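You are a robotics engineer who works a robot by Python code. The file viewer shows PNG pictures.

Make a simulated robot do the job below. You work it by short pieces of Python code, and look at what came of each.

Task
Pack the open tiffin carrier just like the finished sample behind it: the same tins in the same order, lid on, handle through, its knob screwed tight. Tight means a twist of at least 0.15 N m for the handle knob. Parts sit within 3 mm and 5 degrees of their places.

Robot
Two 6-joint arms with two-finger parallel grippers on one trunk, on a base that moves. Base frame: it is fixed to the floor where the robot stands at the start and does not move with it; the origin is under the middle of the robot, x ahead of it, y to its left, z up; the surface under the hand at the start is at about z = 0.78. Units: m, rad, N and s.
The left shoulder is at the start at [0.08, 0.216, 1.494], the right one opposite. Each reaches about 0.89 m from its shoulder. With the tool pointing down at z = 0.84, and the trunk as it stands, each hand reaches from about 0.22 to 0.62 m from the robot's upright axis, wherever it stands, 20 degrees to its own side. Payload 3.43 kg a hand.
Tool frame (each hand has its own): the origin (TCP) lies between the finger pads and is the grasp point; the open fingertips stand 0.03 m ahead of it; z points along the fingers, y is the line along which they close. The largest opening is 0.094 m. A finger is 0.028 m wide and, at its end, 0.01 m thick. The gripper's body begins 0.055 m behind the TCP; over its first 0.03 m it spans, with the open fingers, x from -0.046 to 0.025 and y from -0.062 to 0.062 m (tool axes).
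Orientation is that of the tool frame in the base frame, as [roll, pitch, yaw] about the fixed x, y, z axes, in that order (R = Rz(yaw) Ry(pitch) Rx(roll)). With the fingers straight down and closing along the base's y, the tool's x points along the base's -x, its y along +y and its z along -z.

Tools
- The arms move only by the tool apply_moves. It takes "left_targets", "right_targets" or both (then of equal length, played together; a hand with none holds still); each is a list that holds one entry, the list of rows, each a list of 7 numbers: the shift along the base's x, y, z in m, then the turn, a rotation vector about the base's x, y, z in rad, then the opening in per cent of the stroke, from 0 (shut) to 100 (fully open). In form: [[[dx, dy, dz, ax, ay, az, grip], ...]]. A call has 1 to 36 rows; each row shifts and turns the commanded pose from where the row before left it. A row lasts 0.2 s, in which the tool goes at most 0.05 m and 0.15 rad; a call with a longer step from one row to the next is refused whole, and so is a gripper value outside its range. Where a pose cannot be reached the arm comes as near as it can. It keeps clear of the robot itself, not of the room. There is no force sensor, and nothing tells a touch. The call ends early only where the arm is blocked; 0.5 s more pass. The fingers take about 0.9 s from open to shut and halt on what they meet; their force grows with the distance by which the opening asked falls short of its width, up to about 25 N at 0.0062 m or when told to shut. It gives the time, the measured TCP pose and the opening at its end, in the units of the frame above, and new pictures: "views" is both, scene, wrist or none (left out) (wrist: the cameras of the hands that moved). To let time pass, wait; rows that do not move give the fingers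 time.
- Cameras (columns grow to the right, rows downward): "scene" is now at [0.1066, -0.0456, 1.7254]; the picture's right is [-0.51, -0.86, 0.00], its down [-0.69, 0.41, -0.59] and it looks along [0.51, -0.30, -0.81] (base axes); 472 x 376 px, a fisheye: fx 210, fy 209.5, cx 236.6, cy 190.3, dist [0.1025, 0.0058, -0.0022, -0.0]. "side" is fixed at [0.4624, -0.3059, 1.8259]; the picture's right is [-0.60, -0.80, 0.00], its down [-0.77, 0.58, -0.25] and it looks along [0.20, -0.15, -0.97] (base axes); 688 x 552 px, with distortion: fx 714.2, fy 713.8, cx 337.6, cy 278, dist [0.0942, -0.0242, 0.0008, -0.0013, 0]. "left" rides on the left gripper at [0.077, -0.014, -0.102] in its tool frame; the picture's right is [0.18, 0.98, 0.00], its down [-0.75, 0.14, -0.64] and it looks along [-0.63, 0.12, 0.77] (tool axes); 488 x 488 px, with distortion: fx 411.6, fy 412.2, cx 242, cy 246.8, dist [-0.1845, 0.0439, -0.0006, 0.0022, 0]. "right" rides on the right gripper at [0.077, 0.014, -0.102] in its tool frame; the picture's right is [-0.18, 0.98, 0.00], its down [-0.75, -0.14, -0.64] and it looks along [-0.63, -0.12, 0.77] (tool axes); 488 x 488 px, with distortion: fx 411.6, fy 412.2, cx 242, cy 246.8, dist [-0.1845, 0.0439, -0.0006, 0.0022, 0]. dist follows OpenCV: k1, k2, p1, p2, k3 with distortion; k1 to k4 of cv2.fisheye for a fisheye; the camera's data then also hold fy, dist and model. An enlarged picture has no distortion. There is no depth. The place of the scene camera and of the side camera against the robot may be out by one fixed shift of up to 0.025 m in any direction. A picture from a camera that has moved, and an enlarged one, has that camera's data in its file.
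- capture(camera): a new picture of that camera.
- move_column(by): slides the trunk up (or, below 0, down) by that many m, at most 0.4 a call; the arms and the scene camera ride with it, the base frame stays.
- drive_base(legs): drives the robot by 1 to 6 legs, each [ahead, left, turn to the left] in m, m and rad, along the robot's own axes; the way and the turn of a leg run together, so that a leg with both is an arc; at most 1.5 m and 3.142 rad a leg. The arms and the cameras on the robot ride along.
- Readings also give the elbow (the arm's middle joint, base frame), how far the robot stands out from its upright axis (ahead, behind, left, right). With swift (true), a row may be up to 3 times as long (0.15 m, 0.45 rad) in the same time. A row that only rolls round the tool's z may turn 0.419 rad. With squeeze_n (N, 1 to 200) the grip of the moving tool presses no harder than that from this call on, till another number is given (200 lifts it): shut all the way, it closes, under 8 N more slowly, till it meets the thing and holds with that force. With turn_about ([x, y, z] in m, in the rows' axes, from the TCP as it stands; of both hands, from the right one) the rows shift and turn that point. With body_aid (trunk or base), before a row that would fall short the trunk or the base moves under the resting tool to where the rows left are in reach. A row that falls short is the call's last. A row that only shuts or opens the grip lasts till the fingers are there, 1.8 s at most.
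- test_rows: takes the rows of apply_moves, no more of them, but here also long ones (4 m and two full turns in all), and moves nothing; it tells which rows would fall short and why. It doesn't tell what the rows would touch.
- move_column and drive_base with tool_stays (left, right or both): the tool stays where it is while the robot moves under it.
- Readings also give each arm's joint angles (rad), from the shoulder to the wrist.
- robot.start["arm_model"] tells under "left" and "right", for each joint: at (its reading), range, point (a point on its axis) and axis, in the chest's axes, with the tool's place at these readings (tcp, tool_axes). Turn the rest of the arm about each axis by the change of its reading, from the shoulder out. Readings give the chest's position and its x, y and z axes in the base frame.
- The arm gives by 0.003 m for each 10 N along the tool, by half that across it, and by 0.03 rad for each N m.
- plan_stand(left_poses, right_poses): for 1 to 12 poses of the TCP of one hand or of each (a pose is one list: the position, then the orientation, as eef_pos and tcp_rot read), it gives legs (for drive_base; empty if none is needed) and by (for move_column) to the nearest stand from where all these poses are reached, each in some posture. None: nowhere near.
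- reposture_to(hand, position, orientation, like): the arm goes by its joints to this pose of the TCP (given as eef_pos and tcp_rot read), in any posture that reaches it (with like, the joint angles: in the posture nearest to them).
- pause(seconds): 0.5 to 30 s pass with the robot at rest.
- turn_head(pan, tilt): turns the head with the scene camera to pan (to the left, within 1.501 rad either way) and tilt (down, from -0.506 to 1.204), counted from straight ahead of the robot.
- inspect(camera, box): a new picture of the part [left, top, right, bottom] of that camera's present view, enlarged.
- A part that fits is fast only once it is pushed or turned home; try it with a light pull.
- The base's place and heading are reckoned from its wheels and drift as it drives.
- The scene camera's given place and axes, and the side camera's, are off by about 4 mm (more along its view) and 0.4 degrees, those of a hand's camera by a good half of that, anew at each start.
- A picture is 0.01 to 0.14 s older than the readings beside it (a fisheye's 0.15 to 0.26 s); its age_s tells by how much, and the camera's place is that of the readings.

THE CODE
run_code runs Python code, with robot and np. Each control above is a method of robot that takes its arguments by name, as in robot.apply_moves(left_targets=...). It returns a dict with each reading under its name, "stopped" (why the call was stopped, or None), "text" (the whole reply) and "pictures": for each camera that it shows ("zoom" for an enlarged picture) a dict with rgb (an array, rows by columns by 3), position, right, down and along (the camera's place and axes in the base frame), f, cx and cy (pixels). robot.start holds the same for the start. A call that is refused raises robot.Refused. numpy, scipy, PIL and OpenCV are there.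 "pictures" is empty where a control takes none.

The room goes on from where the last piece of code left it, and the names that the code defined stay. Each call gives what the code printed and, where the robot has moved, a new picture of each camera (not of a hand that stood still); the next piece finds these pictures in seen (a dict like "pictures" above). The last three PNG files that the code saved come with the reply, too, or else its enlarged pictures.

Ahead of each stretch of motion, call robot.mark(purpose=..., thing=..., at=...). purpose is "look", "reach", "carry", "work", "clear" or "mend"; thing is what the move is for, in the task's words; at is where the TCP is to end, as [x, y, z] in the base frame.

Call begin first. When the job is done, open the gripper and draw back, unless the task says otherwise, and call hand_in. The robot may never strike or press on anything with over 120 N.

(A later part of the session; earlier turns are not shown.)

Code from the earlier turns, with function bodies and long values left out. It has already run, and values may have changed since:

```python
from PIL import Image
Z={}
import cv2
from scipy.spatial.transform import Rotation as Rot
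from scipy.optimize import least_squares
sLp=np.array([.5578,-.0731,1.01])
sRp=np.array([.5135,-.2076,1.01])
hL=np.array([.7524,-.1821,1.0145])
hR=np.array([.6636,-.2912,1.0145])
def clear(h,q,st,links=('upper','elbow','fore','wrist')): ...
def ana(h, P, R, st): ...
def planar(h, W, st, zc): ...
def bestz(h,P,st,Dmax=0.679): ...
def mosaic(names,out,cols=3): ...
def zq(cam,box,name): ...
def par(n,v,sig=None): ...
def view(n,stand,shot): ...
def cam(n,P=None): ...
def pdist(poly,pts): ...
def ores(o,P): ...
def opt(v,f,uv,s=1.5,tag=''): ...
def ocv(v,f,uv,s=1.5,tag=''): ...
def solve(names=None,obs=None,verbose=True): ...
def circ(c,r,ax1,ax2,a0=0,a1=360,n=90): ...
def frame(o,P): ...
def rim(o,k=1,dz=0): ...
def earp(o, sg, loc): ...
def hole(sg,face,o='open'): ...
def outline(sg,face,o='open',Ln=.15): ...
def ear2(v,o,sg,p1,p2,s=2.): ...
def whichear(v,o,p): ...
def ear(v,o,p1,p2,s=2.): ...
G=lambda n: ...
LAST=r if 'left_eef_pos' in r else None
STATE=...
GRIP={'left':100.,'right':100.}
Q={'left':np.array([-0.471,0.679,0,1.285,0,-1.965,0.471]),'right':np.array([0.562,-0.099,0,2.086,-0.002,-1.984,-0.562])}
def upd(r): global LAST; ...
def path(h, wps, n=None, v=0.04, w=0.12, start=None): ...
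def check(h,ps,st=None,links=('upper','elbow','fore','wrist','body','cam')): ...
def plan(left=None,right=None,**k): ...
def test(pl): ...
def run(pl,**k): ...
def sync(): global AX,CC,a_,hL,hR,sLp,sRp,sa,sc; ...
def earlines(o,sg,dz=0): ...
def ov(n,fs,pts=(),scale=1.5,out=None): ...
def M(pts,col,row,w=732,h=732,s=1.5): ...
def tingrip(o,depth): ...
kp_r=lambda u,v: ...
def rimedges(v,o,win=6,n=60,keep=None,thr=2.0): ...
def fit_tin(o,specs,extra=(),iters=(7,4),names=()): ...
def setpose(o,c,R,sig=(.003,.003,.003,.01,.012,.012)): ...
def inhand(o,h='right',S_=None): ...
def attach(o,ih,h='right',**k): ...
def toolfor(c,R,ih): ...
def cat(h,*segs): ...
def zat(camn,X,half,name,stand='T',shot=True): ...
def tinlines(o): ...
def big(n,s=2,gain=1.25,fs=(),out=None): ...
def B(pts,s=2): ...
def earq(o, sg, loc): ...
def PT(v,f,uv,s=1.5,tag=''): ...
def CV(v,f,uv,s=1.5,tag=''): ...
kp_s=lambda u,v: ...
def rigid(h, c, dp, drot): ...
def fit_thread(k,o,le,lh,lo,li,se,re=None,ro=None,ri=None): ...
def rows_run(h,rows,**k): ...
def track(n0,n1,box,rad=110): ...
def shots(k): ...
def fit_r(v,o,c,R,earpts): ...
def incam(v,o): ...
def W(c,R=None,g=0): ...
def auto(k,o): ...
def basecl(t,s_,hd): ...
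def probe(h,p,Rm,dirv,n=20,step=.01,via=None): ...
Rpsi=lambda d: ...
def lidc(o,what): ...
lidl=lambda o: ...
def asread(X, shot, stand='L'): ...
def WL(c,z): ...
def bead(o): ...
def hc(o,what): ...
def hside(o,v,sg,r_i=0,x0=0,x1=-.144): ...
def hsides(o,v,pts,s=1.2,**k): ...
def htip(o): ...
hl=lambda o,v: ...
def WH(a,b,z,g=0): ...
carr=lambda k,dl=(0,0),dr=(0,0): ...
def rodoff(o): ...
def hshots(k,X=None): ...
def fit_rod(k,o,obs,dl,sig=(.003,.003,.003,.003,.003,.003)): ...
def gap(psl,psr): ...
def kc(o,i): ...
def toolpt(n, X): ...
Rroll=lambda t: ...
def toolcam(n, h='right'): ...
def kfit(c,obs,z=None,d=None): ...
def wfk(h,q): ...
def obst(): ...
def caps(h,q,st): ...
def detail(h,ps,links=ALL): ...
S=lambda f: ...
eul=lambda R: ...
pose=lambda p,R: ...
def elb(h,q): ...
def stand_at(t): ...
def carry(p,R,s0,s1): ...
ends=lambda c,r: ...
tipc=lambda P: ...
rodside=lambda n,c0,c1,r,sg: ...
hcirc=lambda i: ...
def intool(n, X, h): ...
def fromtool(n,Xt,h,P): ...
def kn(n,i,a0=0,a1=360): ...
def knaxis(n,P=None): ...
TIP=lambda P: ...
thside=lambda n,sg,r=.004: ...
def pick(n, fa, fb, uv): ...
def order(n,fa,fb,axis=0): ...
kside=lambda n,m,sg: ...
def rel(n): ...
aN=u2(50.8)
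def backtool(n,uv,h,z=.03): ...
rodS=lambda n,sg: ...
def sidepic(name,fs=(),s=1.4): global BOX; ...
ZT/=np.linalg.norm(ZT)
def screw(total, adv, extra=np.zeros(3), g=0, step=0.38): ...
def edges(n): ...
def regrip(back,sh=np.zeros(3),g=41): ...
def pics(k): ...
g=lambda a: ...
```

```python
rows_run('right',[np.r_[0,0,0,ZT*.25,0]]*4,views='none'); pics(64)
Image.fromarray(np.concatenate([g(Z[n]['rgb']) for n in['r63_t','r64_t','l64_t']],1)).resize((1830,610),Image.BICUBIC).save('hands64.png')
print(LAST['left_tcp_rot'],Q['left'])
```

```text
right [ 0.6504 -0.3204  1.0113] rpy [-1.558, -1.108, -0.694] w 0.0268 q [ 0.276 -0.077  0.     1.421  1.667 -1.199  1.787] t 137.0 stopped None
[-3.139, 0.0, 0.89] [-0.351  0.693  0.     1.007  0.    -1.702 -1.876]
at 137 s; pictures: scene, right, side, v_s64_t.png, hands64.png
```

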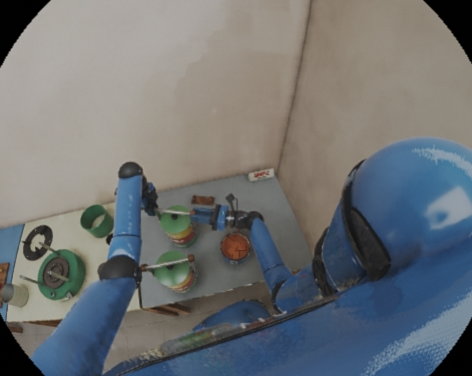

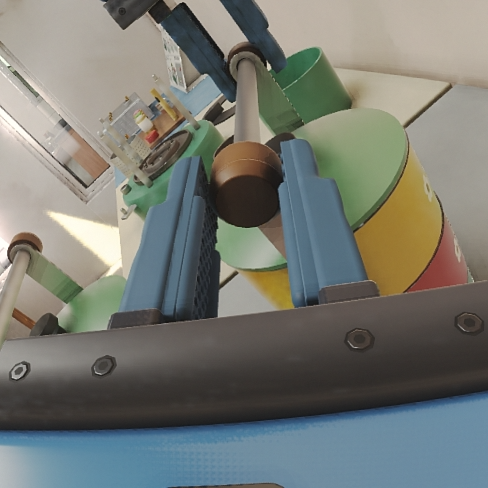

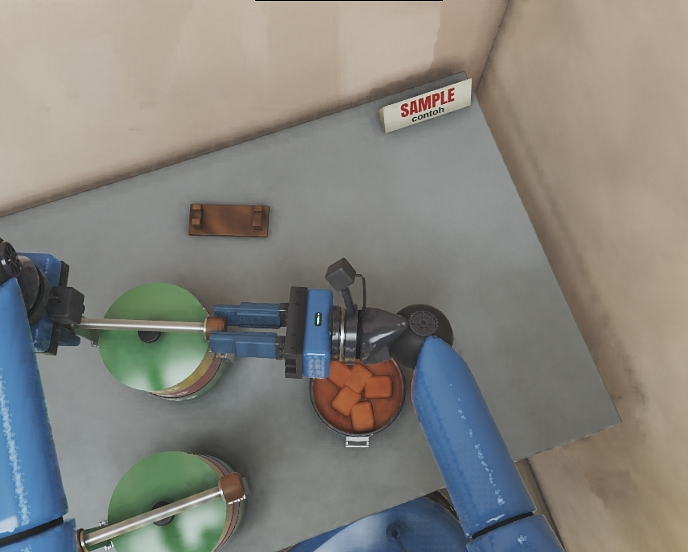

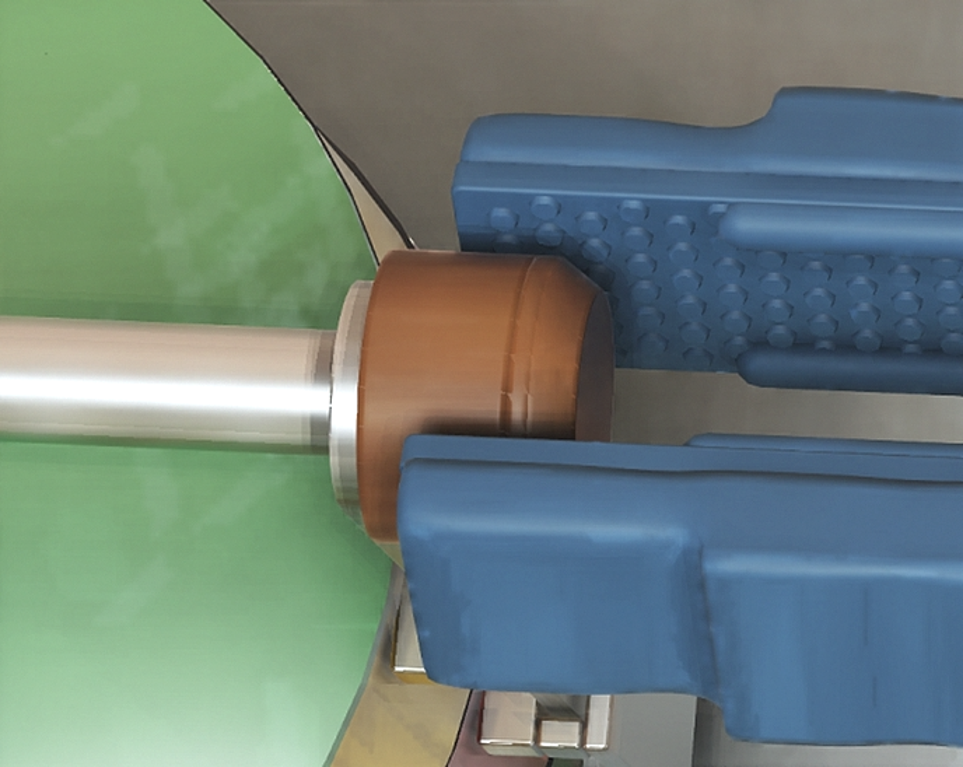

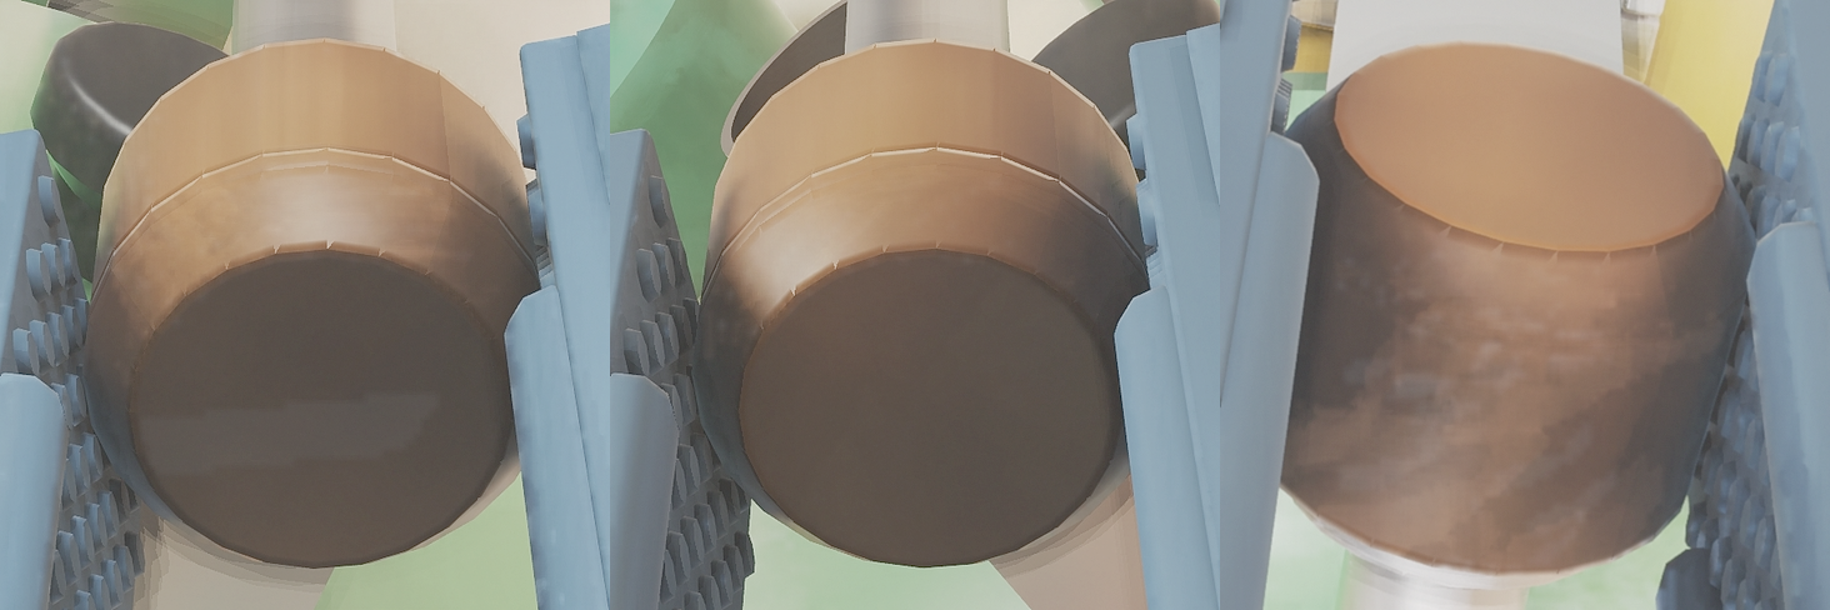

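```python
rows_run('right',[np.r_[0,0,0,ZT*.23,0]]*5,views='none'); pics(65)
Image.fromarray(np.concatenate([g(Z[n]['rgb']) for n in['r64_t','r65_t','l65_t']],1)).resize((1830,610),Image.BICUBIC).save('hands65.png')
print(LAST['left_tcp_rot'],Q['left'])
```

```text
right [ 0.6501 -0.3209  1.0111] rpy [-1.568, 0.034, -0.689] w 0.0269 q [ 0.276 -0.08   0.     1.426  1.665 -1.192  2.932] t 138.3 stopped None
[-3.139, 0.002, 0.888] [-0.351  0.693  0.     1.007  0.    -1.702 -1.876]
at 138 s; pictures: scene, right, side, v_s65_t.png, hands65.png
```

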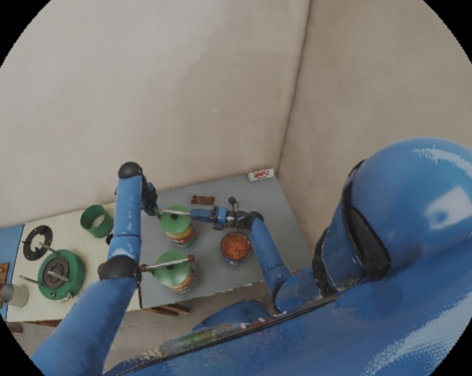

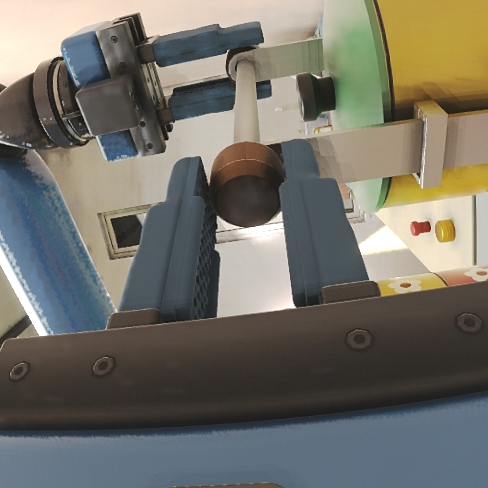

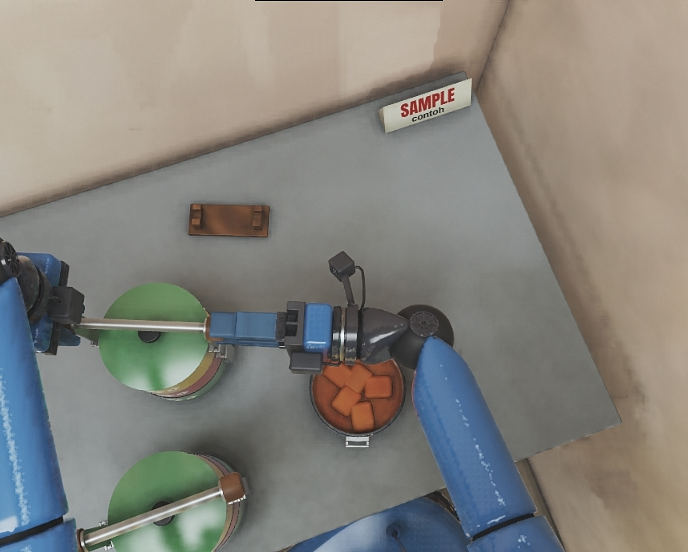

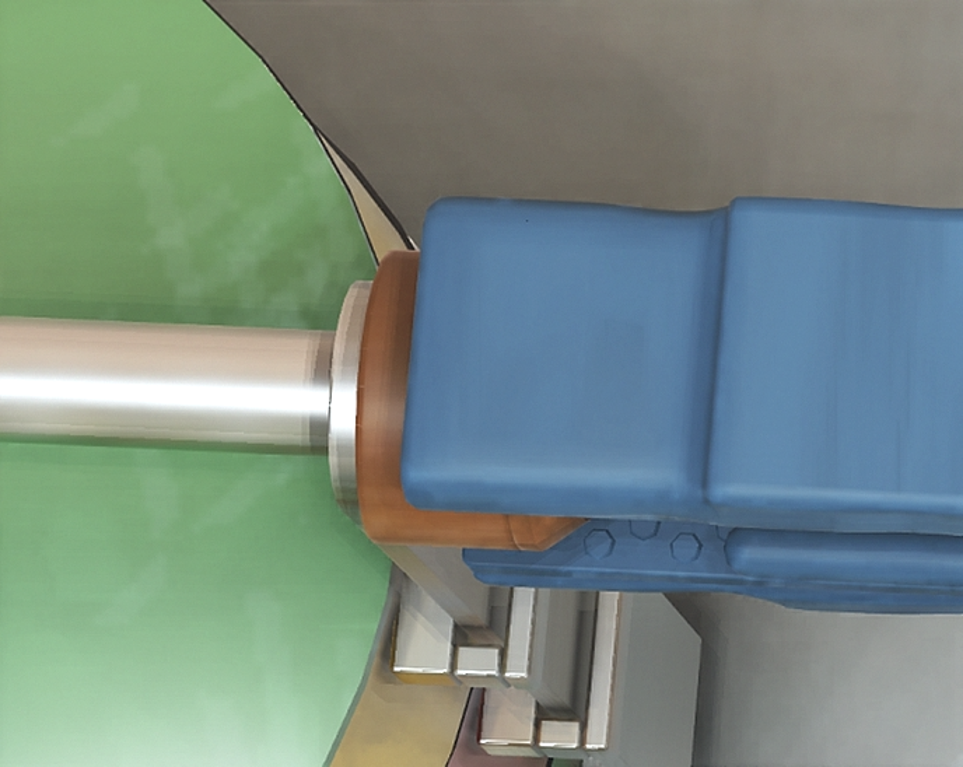

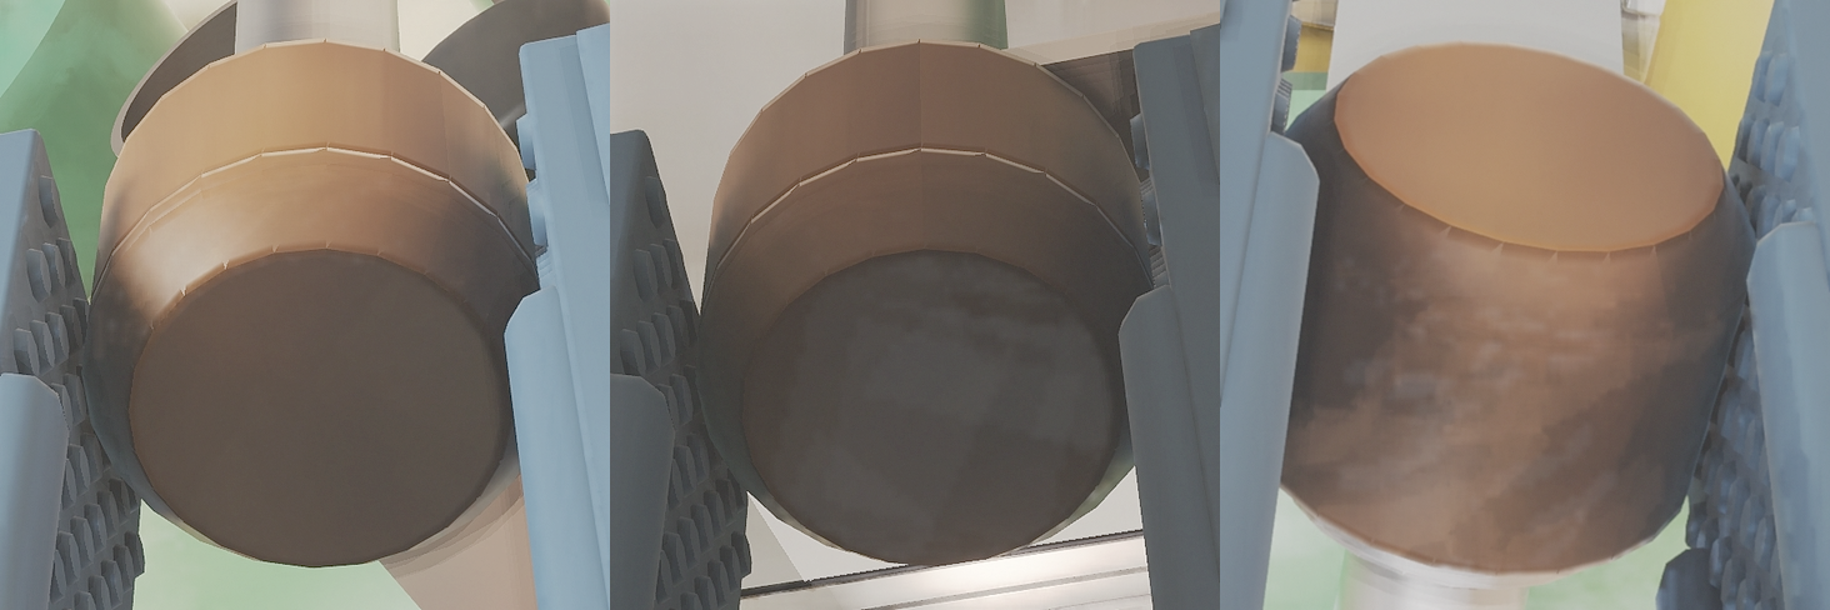

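```python
zq('right',[0,0,488,330],'r66_a'); fa=robot.capture(camera='right')['pictures']['right']; qa=Q['right'].copy(); Ra=STATE['right'][1]
robot.mark(purpose="clear",thing="handle knob",at=[float(x) for x in STATE['right'][0]-aN*.06])
rows_run('right',[[0,0,0,0,0,0,55]],views='none')
zq('right',[0,0,488,330],'r66_b'); fb=robot.capture(camera='right')['pictures']['right']
print('dq',Q['right']-qa,'drot (tool)',Rot.from_matrix(Ra.T@STATE['right'][1]).as_rotvec())
ga,gb=[cv2.cvtColor(f['rgb'],cv2.COLOR_RGB2GRAY) for f in(fa,fb)]
m=np.zeros_like(ga); m[5:280,5:110]=255; m[190:270,375:485]=255; m[5:185,345:485]=255; m[5:150,110:345]=255
p0=cv2.goodFeaturesToTrack(ga,150,.02,6,mask=m); p1,st,_=cv2.calcOpticalFlowPyrLK(ga,gb,p0,None,winSize=(15,15),maxLevel=2)
K=np.array([[fa['f'],0,fa['cx']],[0,fa['fy'],fa['cy']],[0,0,1]]); un=lambda p:(lambda x:x/np.linalg.norm(x,axis=1,keepdims=True))(np.c_[cv2.undistortPoints(p,K,np.array(fa['dist'],float))[:,0],np.ones(len(p))])
A=np.array([[-.18,.98,0],[-.75,-.14,-.64],[-.63,-.12,.77]]); ok=st[:,0]==1
u0,u1=un(p0[ok])@A,un(p1[ok])@A
s=least_squares(lambda w:((u1+np.cross(w,u1))-u0).ravel()*411,np.zeros(3),loss='soft_l1',f_scale=.3); print('picture turn (tool axes)',s.x,'n',ok.sum(),'rms px',np.sqrt(np.mean(s.fun**2)),'-> N m',s.x[2]/.03)
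pics(66)
```

```text
right [ 0.6485 -0.3215  1.0128] rpy [-1.568, 0.042, -0.69] w 0.052 q [ 0.276 -0.082  0.     1.431  1.663 -1.192  2.946] t 139.0 stopped None
dq [ 0.    -0.002  0.     0.005 -0.002  0.     0.014] drot (tool) [0.    0.001 0.008]
picture turn (tool axes) [-0.0053 -0.0018  0.0363] n 147 rms px 17.054870746656384 -> N m 1.210971471090547
at 139 s; pictures: scene, right, side, v_s66_t.png, hands66.png
```

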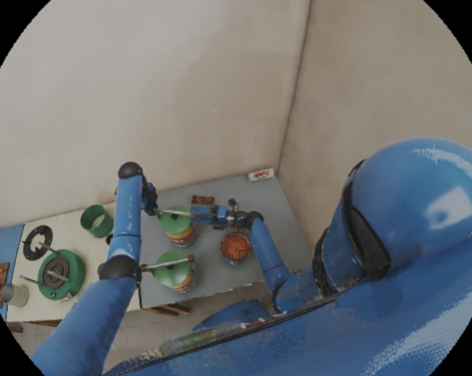

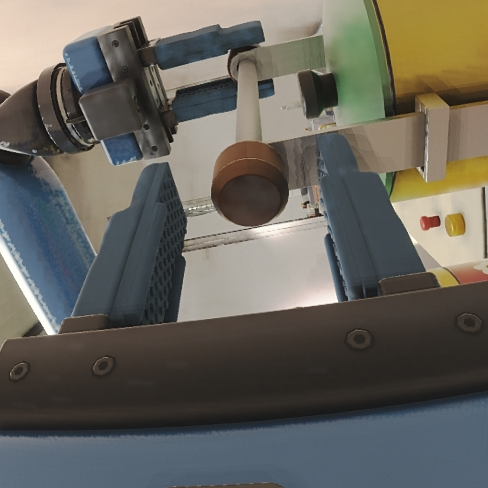

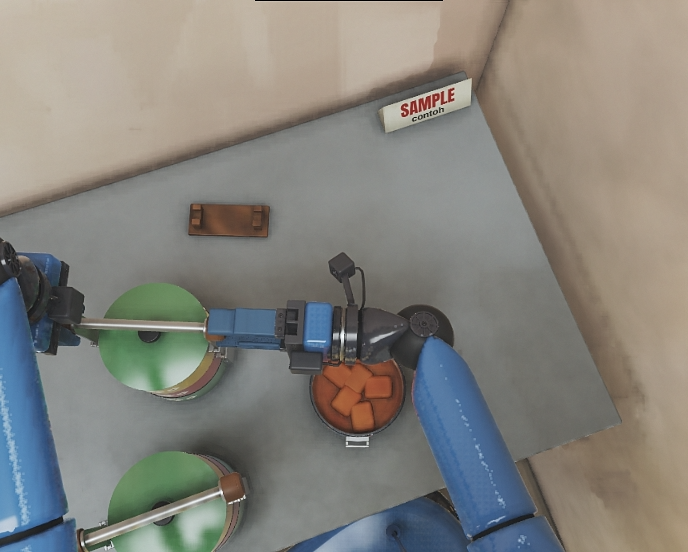

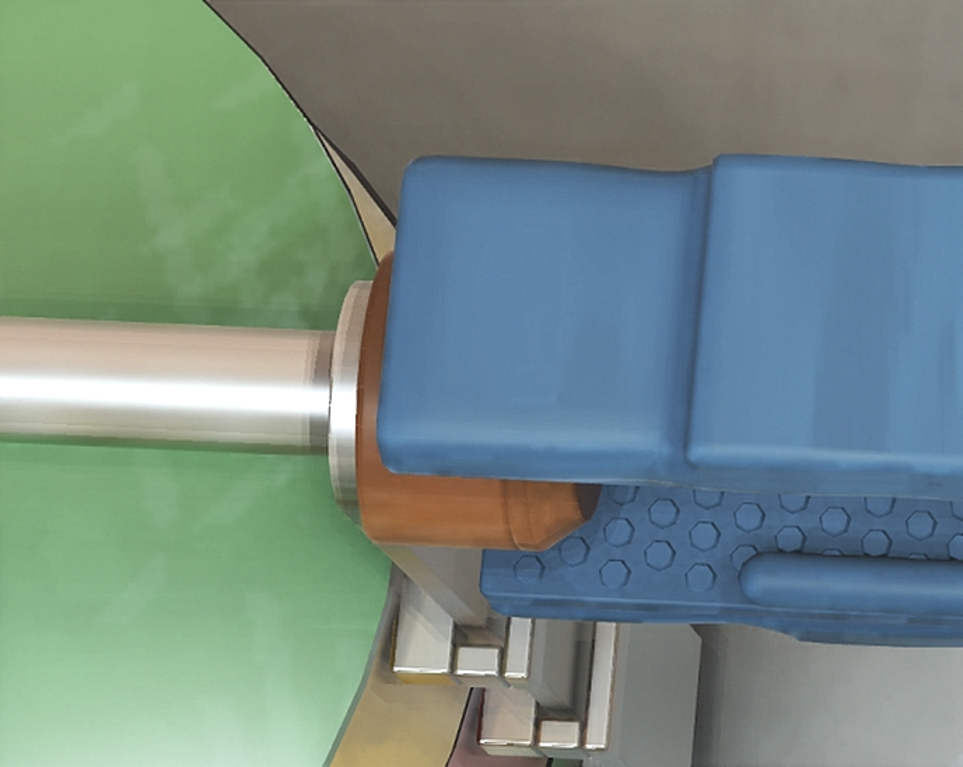

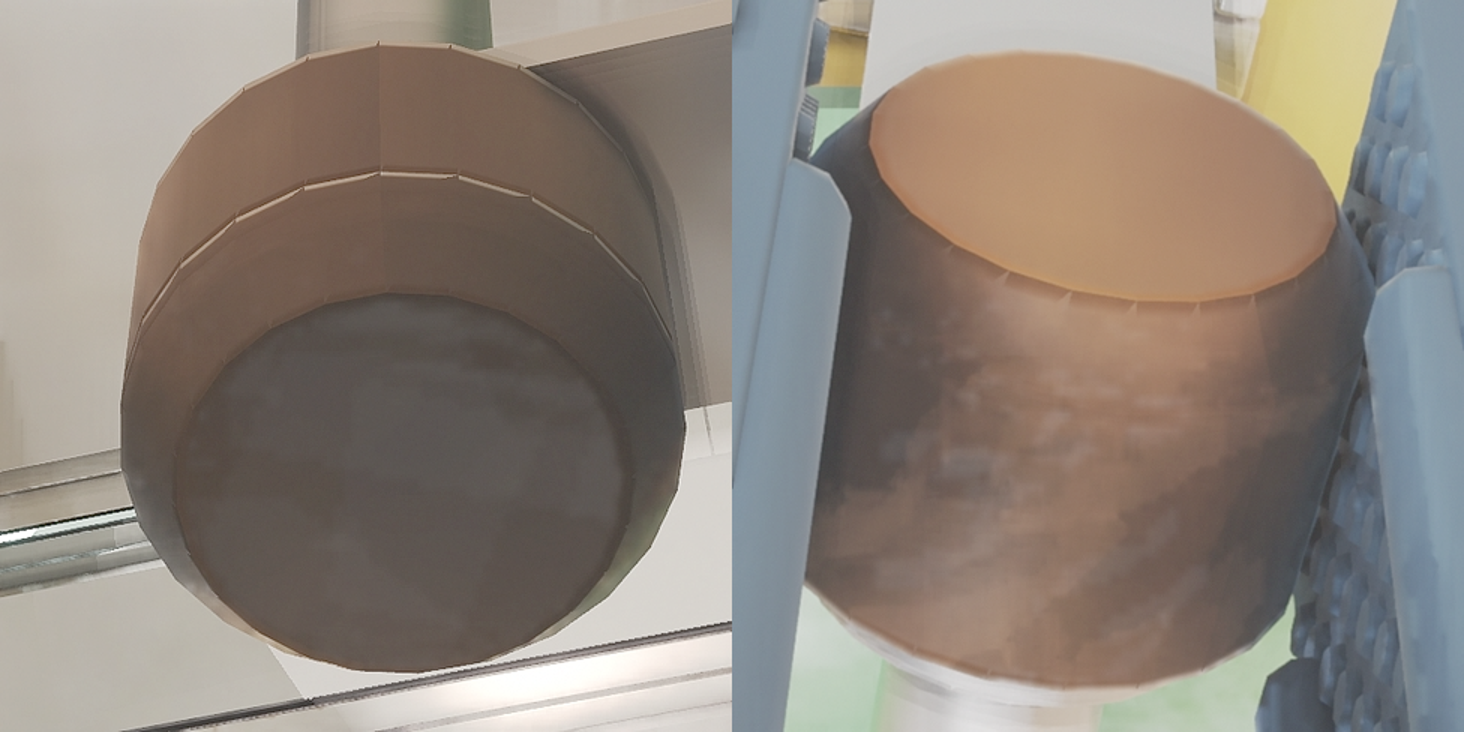

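```python
pL,RL=STATE['left']; pR,RR=STATE['right']
GRIP['left']=60
rl,pl_=path('left',[(pL+[0,0.002,.042],RL,65),(np.array([.765,-.06,1.072]),RL,80)],n=7)
rB,pB=path('right',[(pR-aN*.08,RR,80)],n=7)
pl={'left':(rl,pl_),'right':(rB,pB)}; test(pl)
txt=robot.test_rows(left_targets=[rl],right_targets=[rB])['text']
if 'every row is in reach' in txt:
    robot.mark(purpose="clear",thing="handle",at=[.765,-.06,1.072])
    rows_run('left',[[0,0,0,0,0,0,60]],views='none')
    r=run(pl,views='none')
    zat('side',[0.7152,-0.2377,0.97],90,'s67_a'); big('s67_a',1.5)
    zq('scene',[130,195,230,300],'h67_a'); big('h67_a',2,gain=1.5)
    zq('right',[130,20,488,300],'r67_a'); big('r67_a',2)
```

```text
left 7 rows; ik err 0.0000 margin 0.08 clear 0.057 body-uL q end [-0.17  0.59  0.    1.34  0.   -1.93 -2.06]
right 7 rows; ik err 0.0000 margin 0.04 clear 0.061 body-ch q end [ 0.54 -0.14  0.    1.49  1.6  -1.44  2.96]
every row is in reach
left [ 0.7734 -0.1693  1.0235] rpy [-3.138, 0.002, 0.888] w 0.057 q [-0.351  0.693  0.     1.005  0.    -1.702 -1.876] t 139.8 stopped None
left at [ 0.765  -0.0585  1.0729] err mm [0.  1.5 0.9] rot deg [-0.09  0.07 -0.  ] w 0.0748 q [-0.166  0.586  0.     1.347  0.002 -1.937 -2.061]
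right at [ 0.5989 -0.3834  1.0105] err mm [ 1.   0.1 -2.3] rot deg [-0.27 -0.15  0.29] w 0.0751 q [ 0.534 -0.133  0.     1.478  1.6   -1.449  2.951]
t 142.2 stopped None chest [0.1485, -0.1698, 1.4825]
at 142 s; pictures: scene, right, left, side, v_s67_a.png, v_h67_a.png, v_r67_a.png
```

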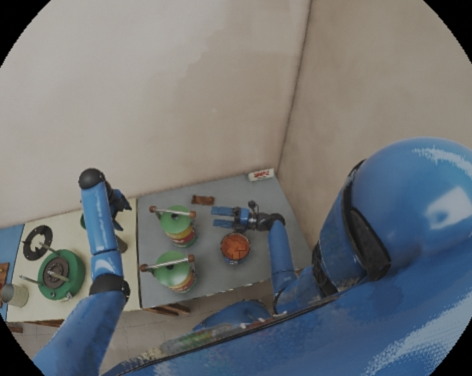

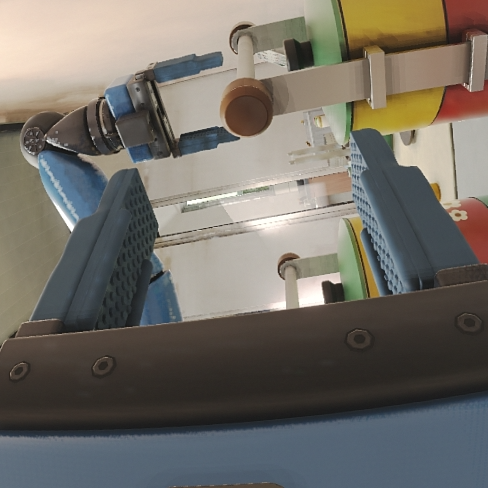

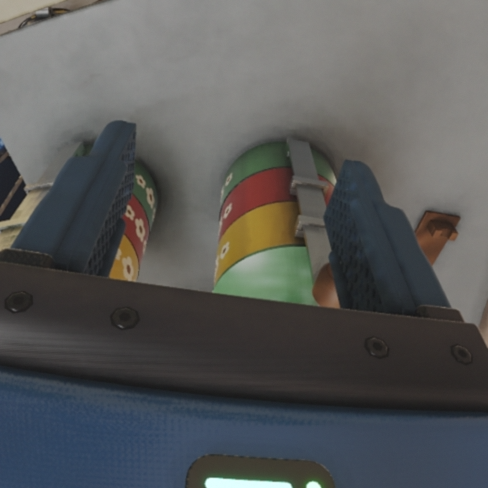

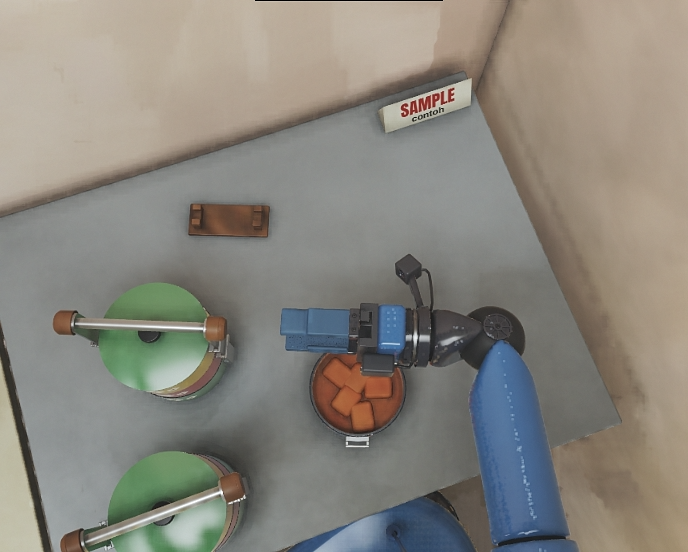

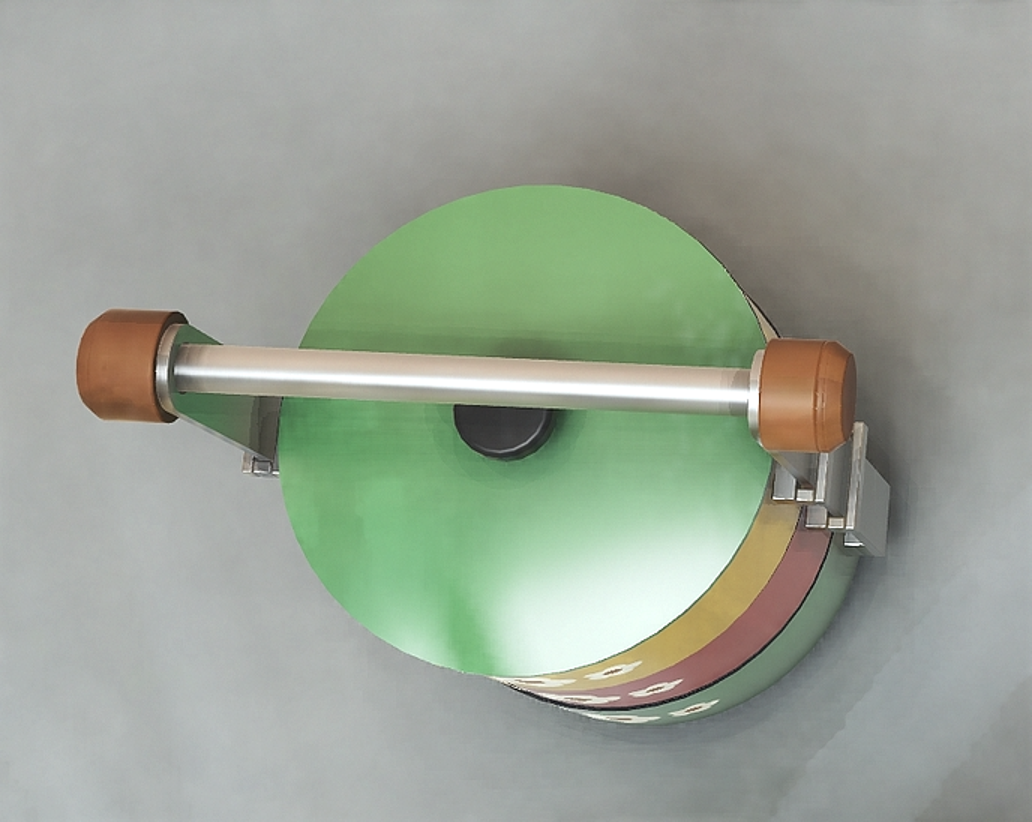

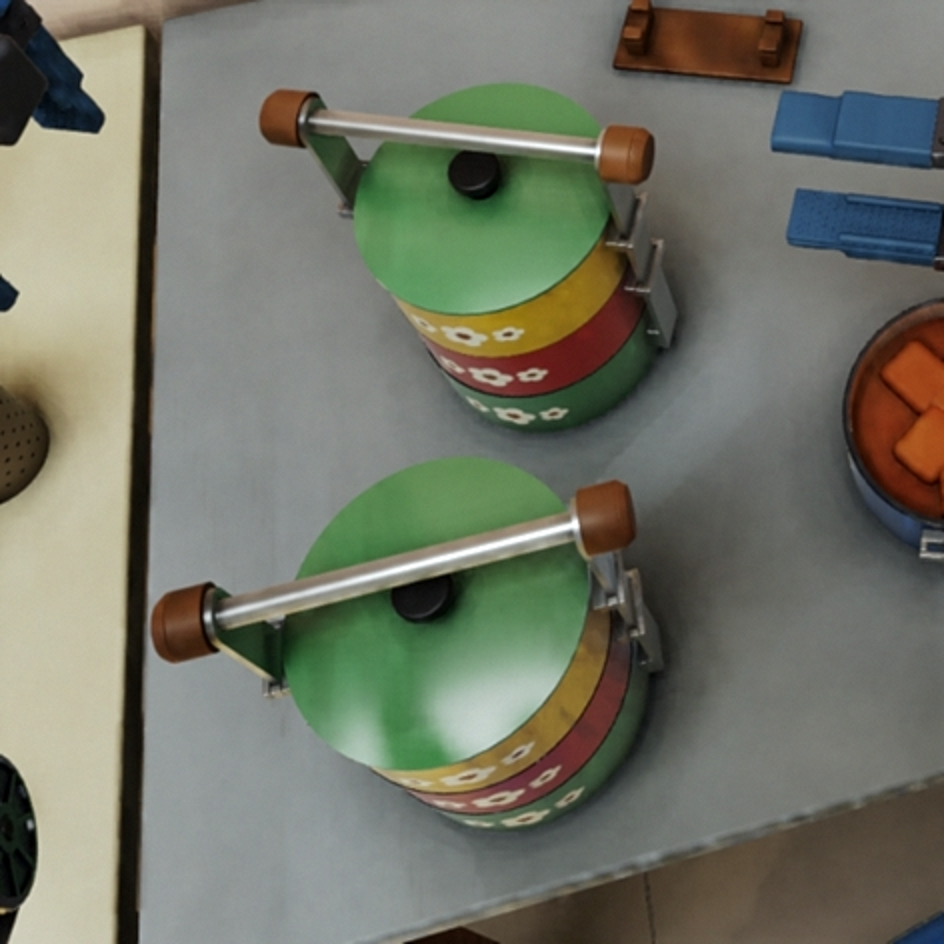

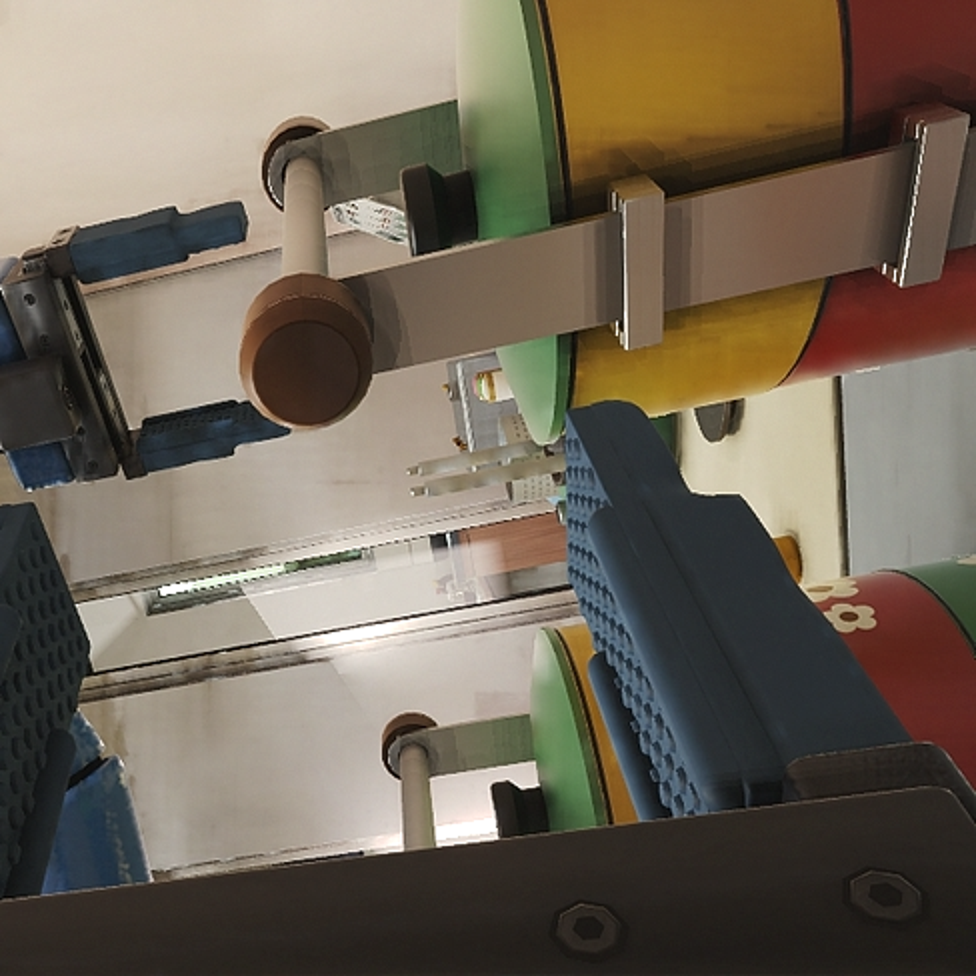

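```python
zq('right',[310,0,390,80],'r68_a'); zq('right',[315,215,395,295],'r68_b')
Image.fromarray(np.concatenate([g(Z[n]['rgb']) for n in['r68_a','r68_b']],1)).resize((1464,732),Image.BICUBIC).save('lids.png')
for n,X in(('s68_a',hL),('s68_b',hR),('s68_c',sLp),('s68_d',sRp)): zat('side',X,30,n)
Image.fromarray(np.concatenate([np.concatenate([Z[a]['rgb'],Z[b]['rgb']],1) for a,b in(('s68_a','s68_b'),('s68_c','s68_d'))],0)).save('ends.png')
```

```text
at 142 s; pictures: lids.png, ends.png
```

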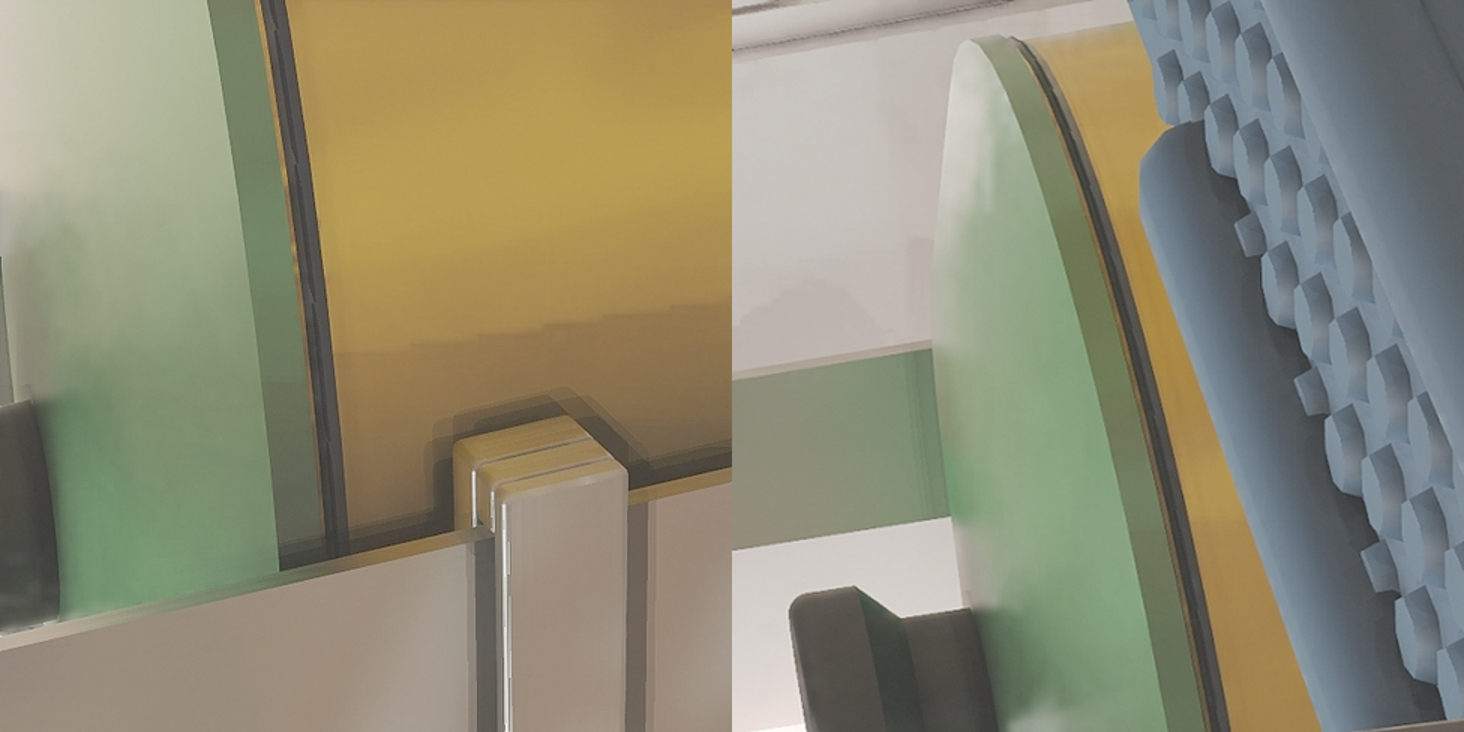

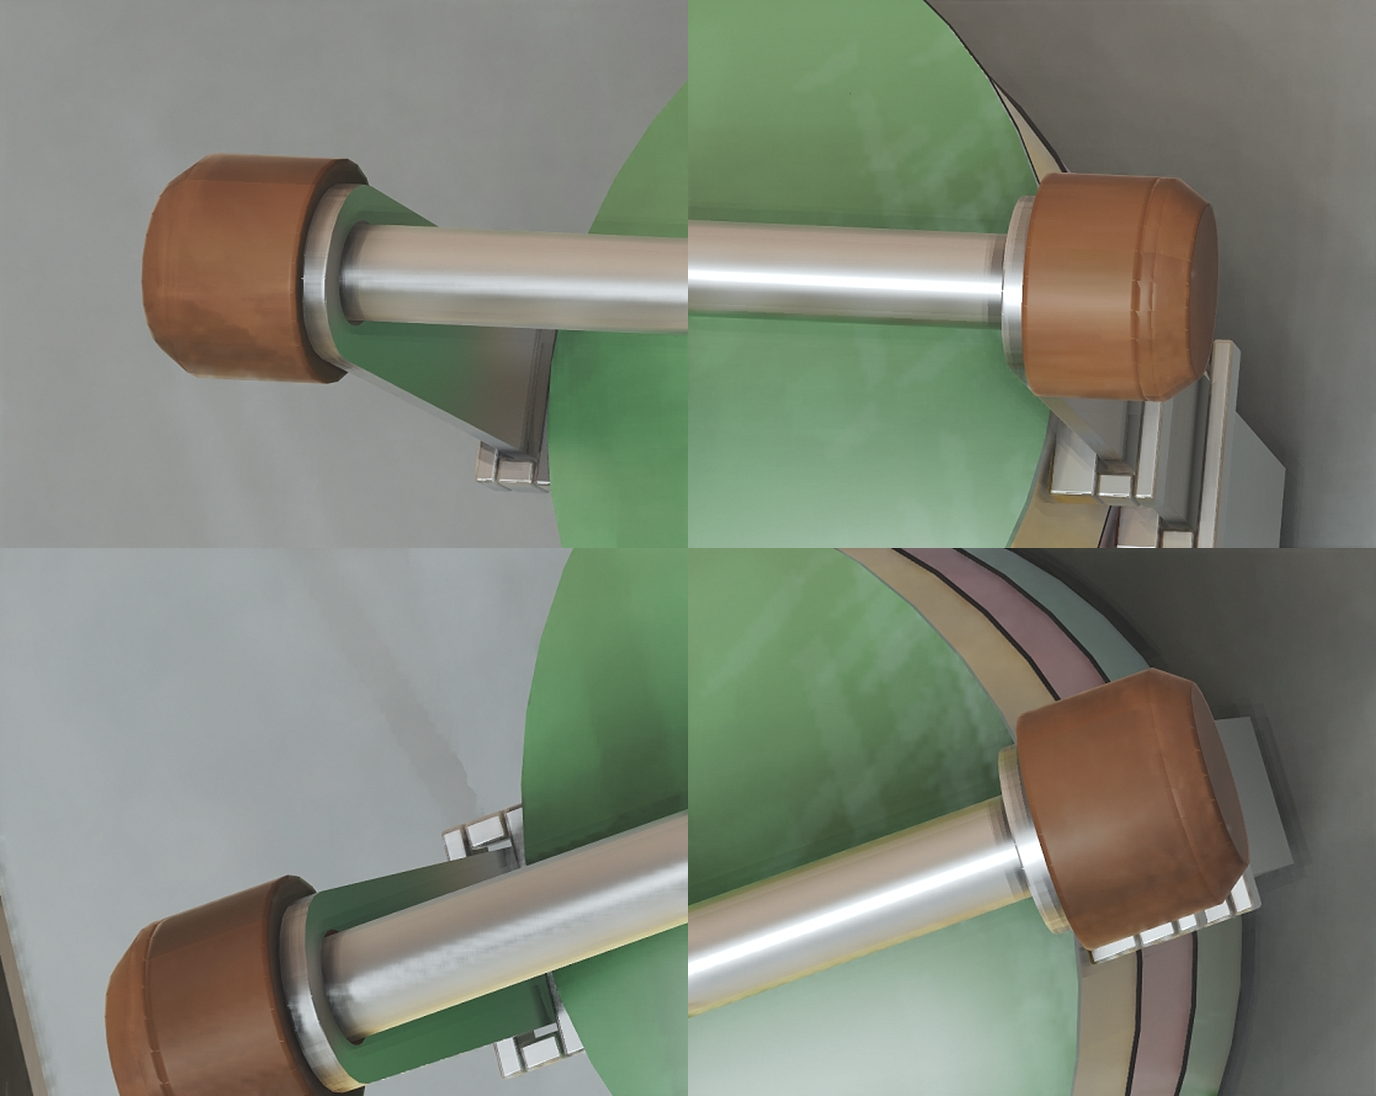

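Request:
hand_in()

```text
Handed in.
```

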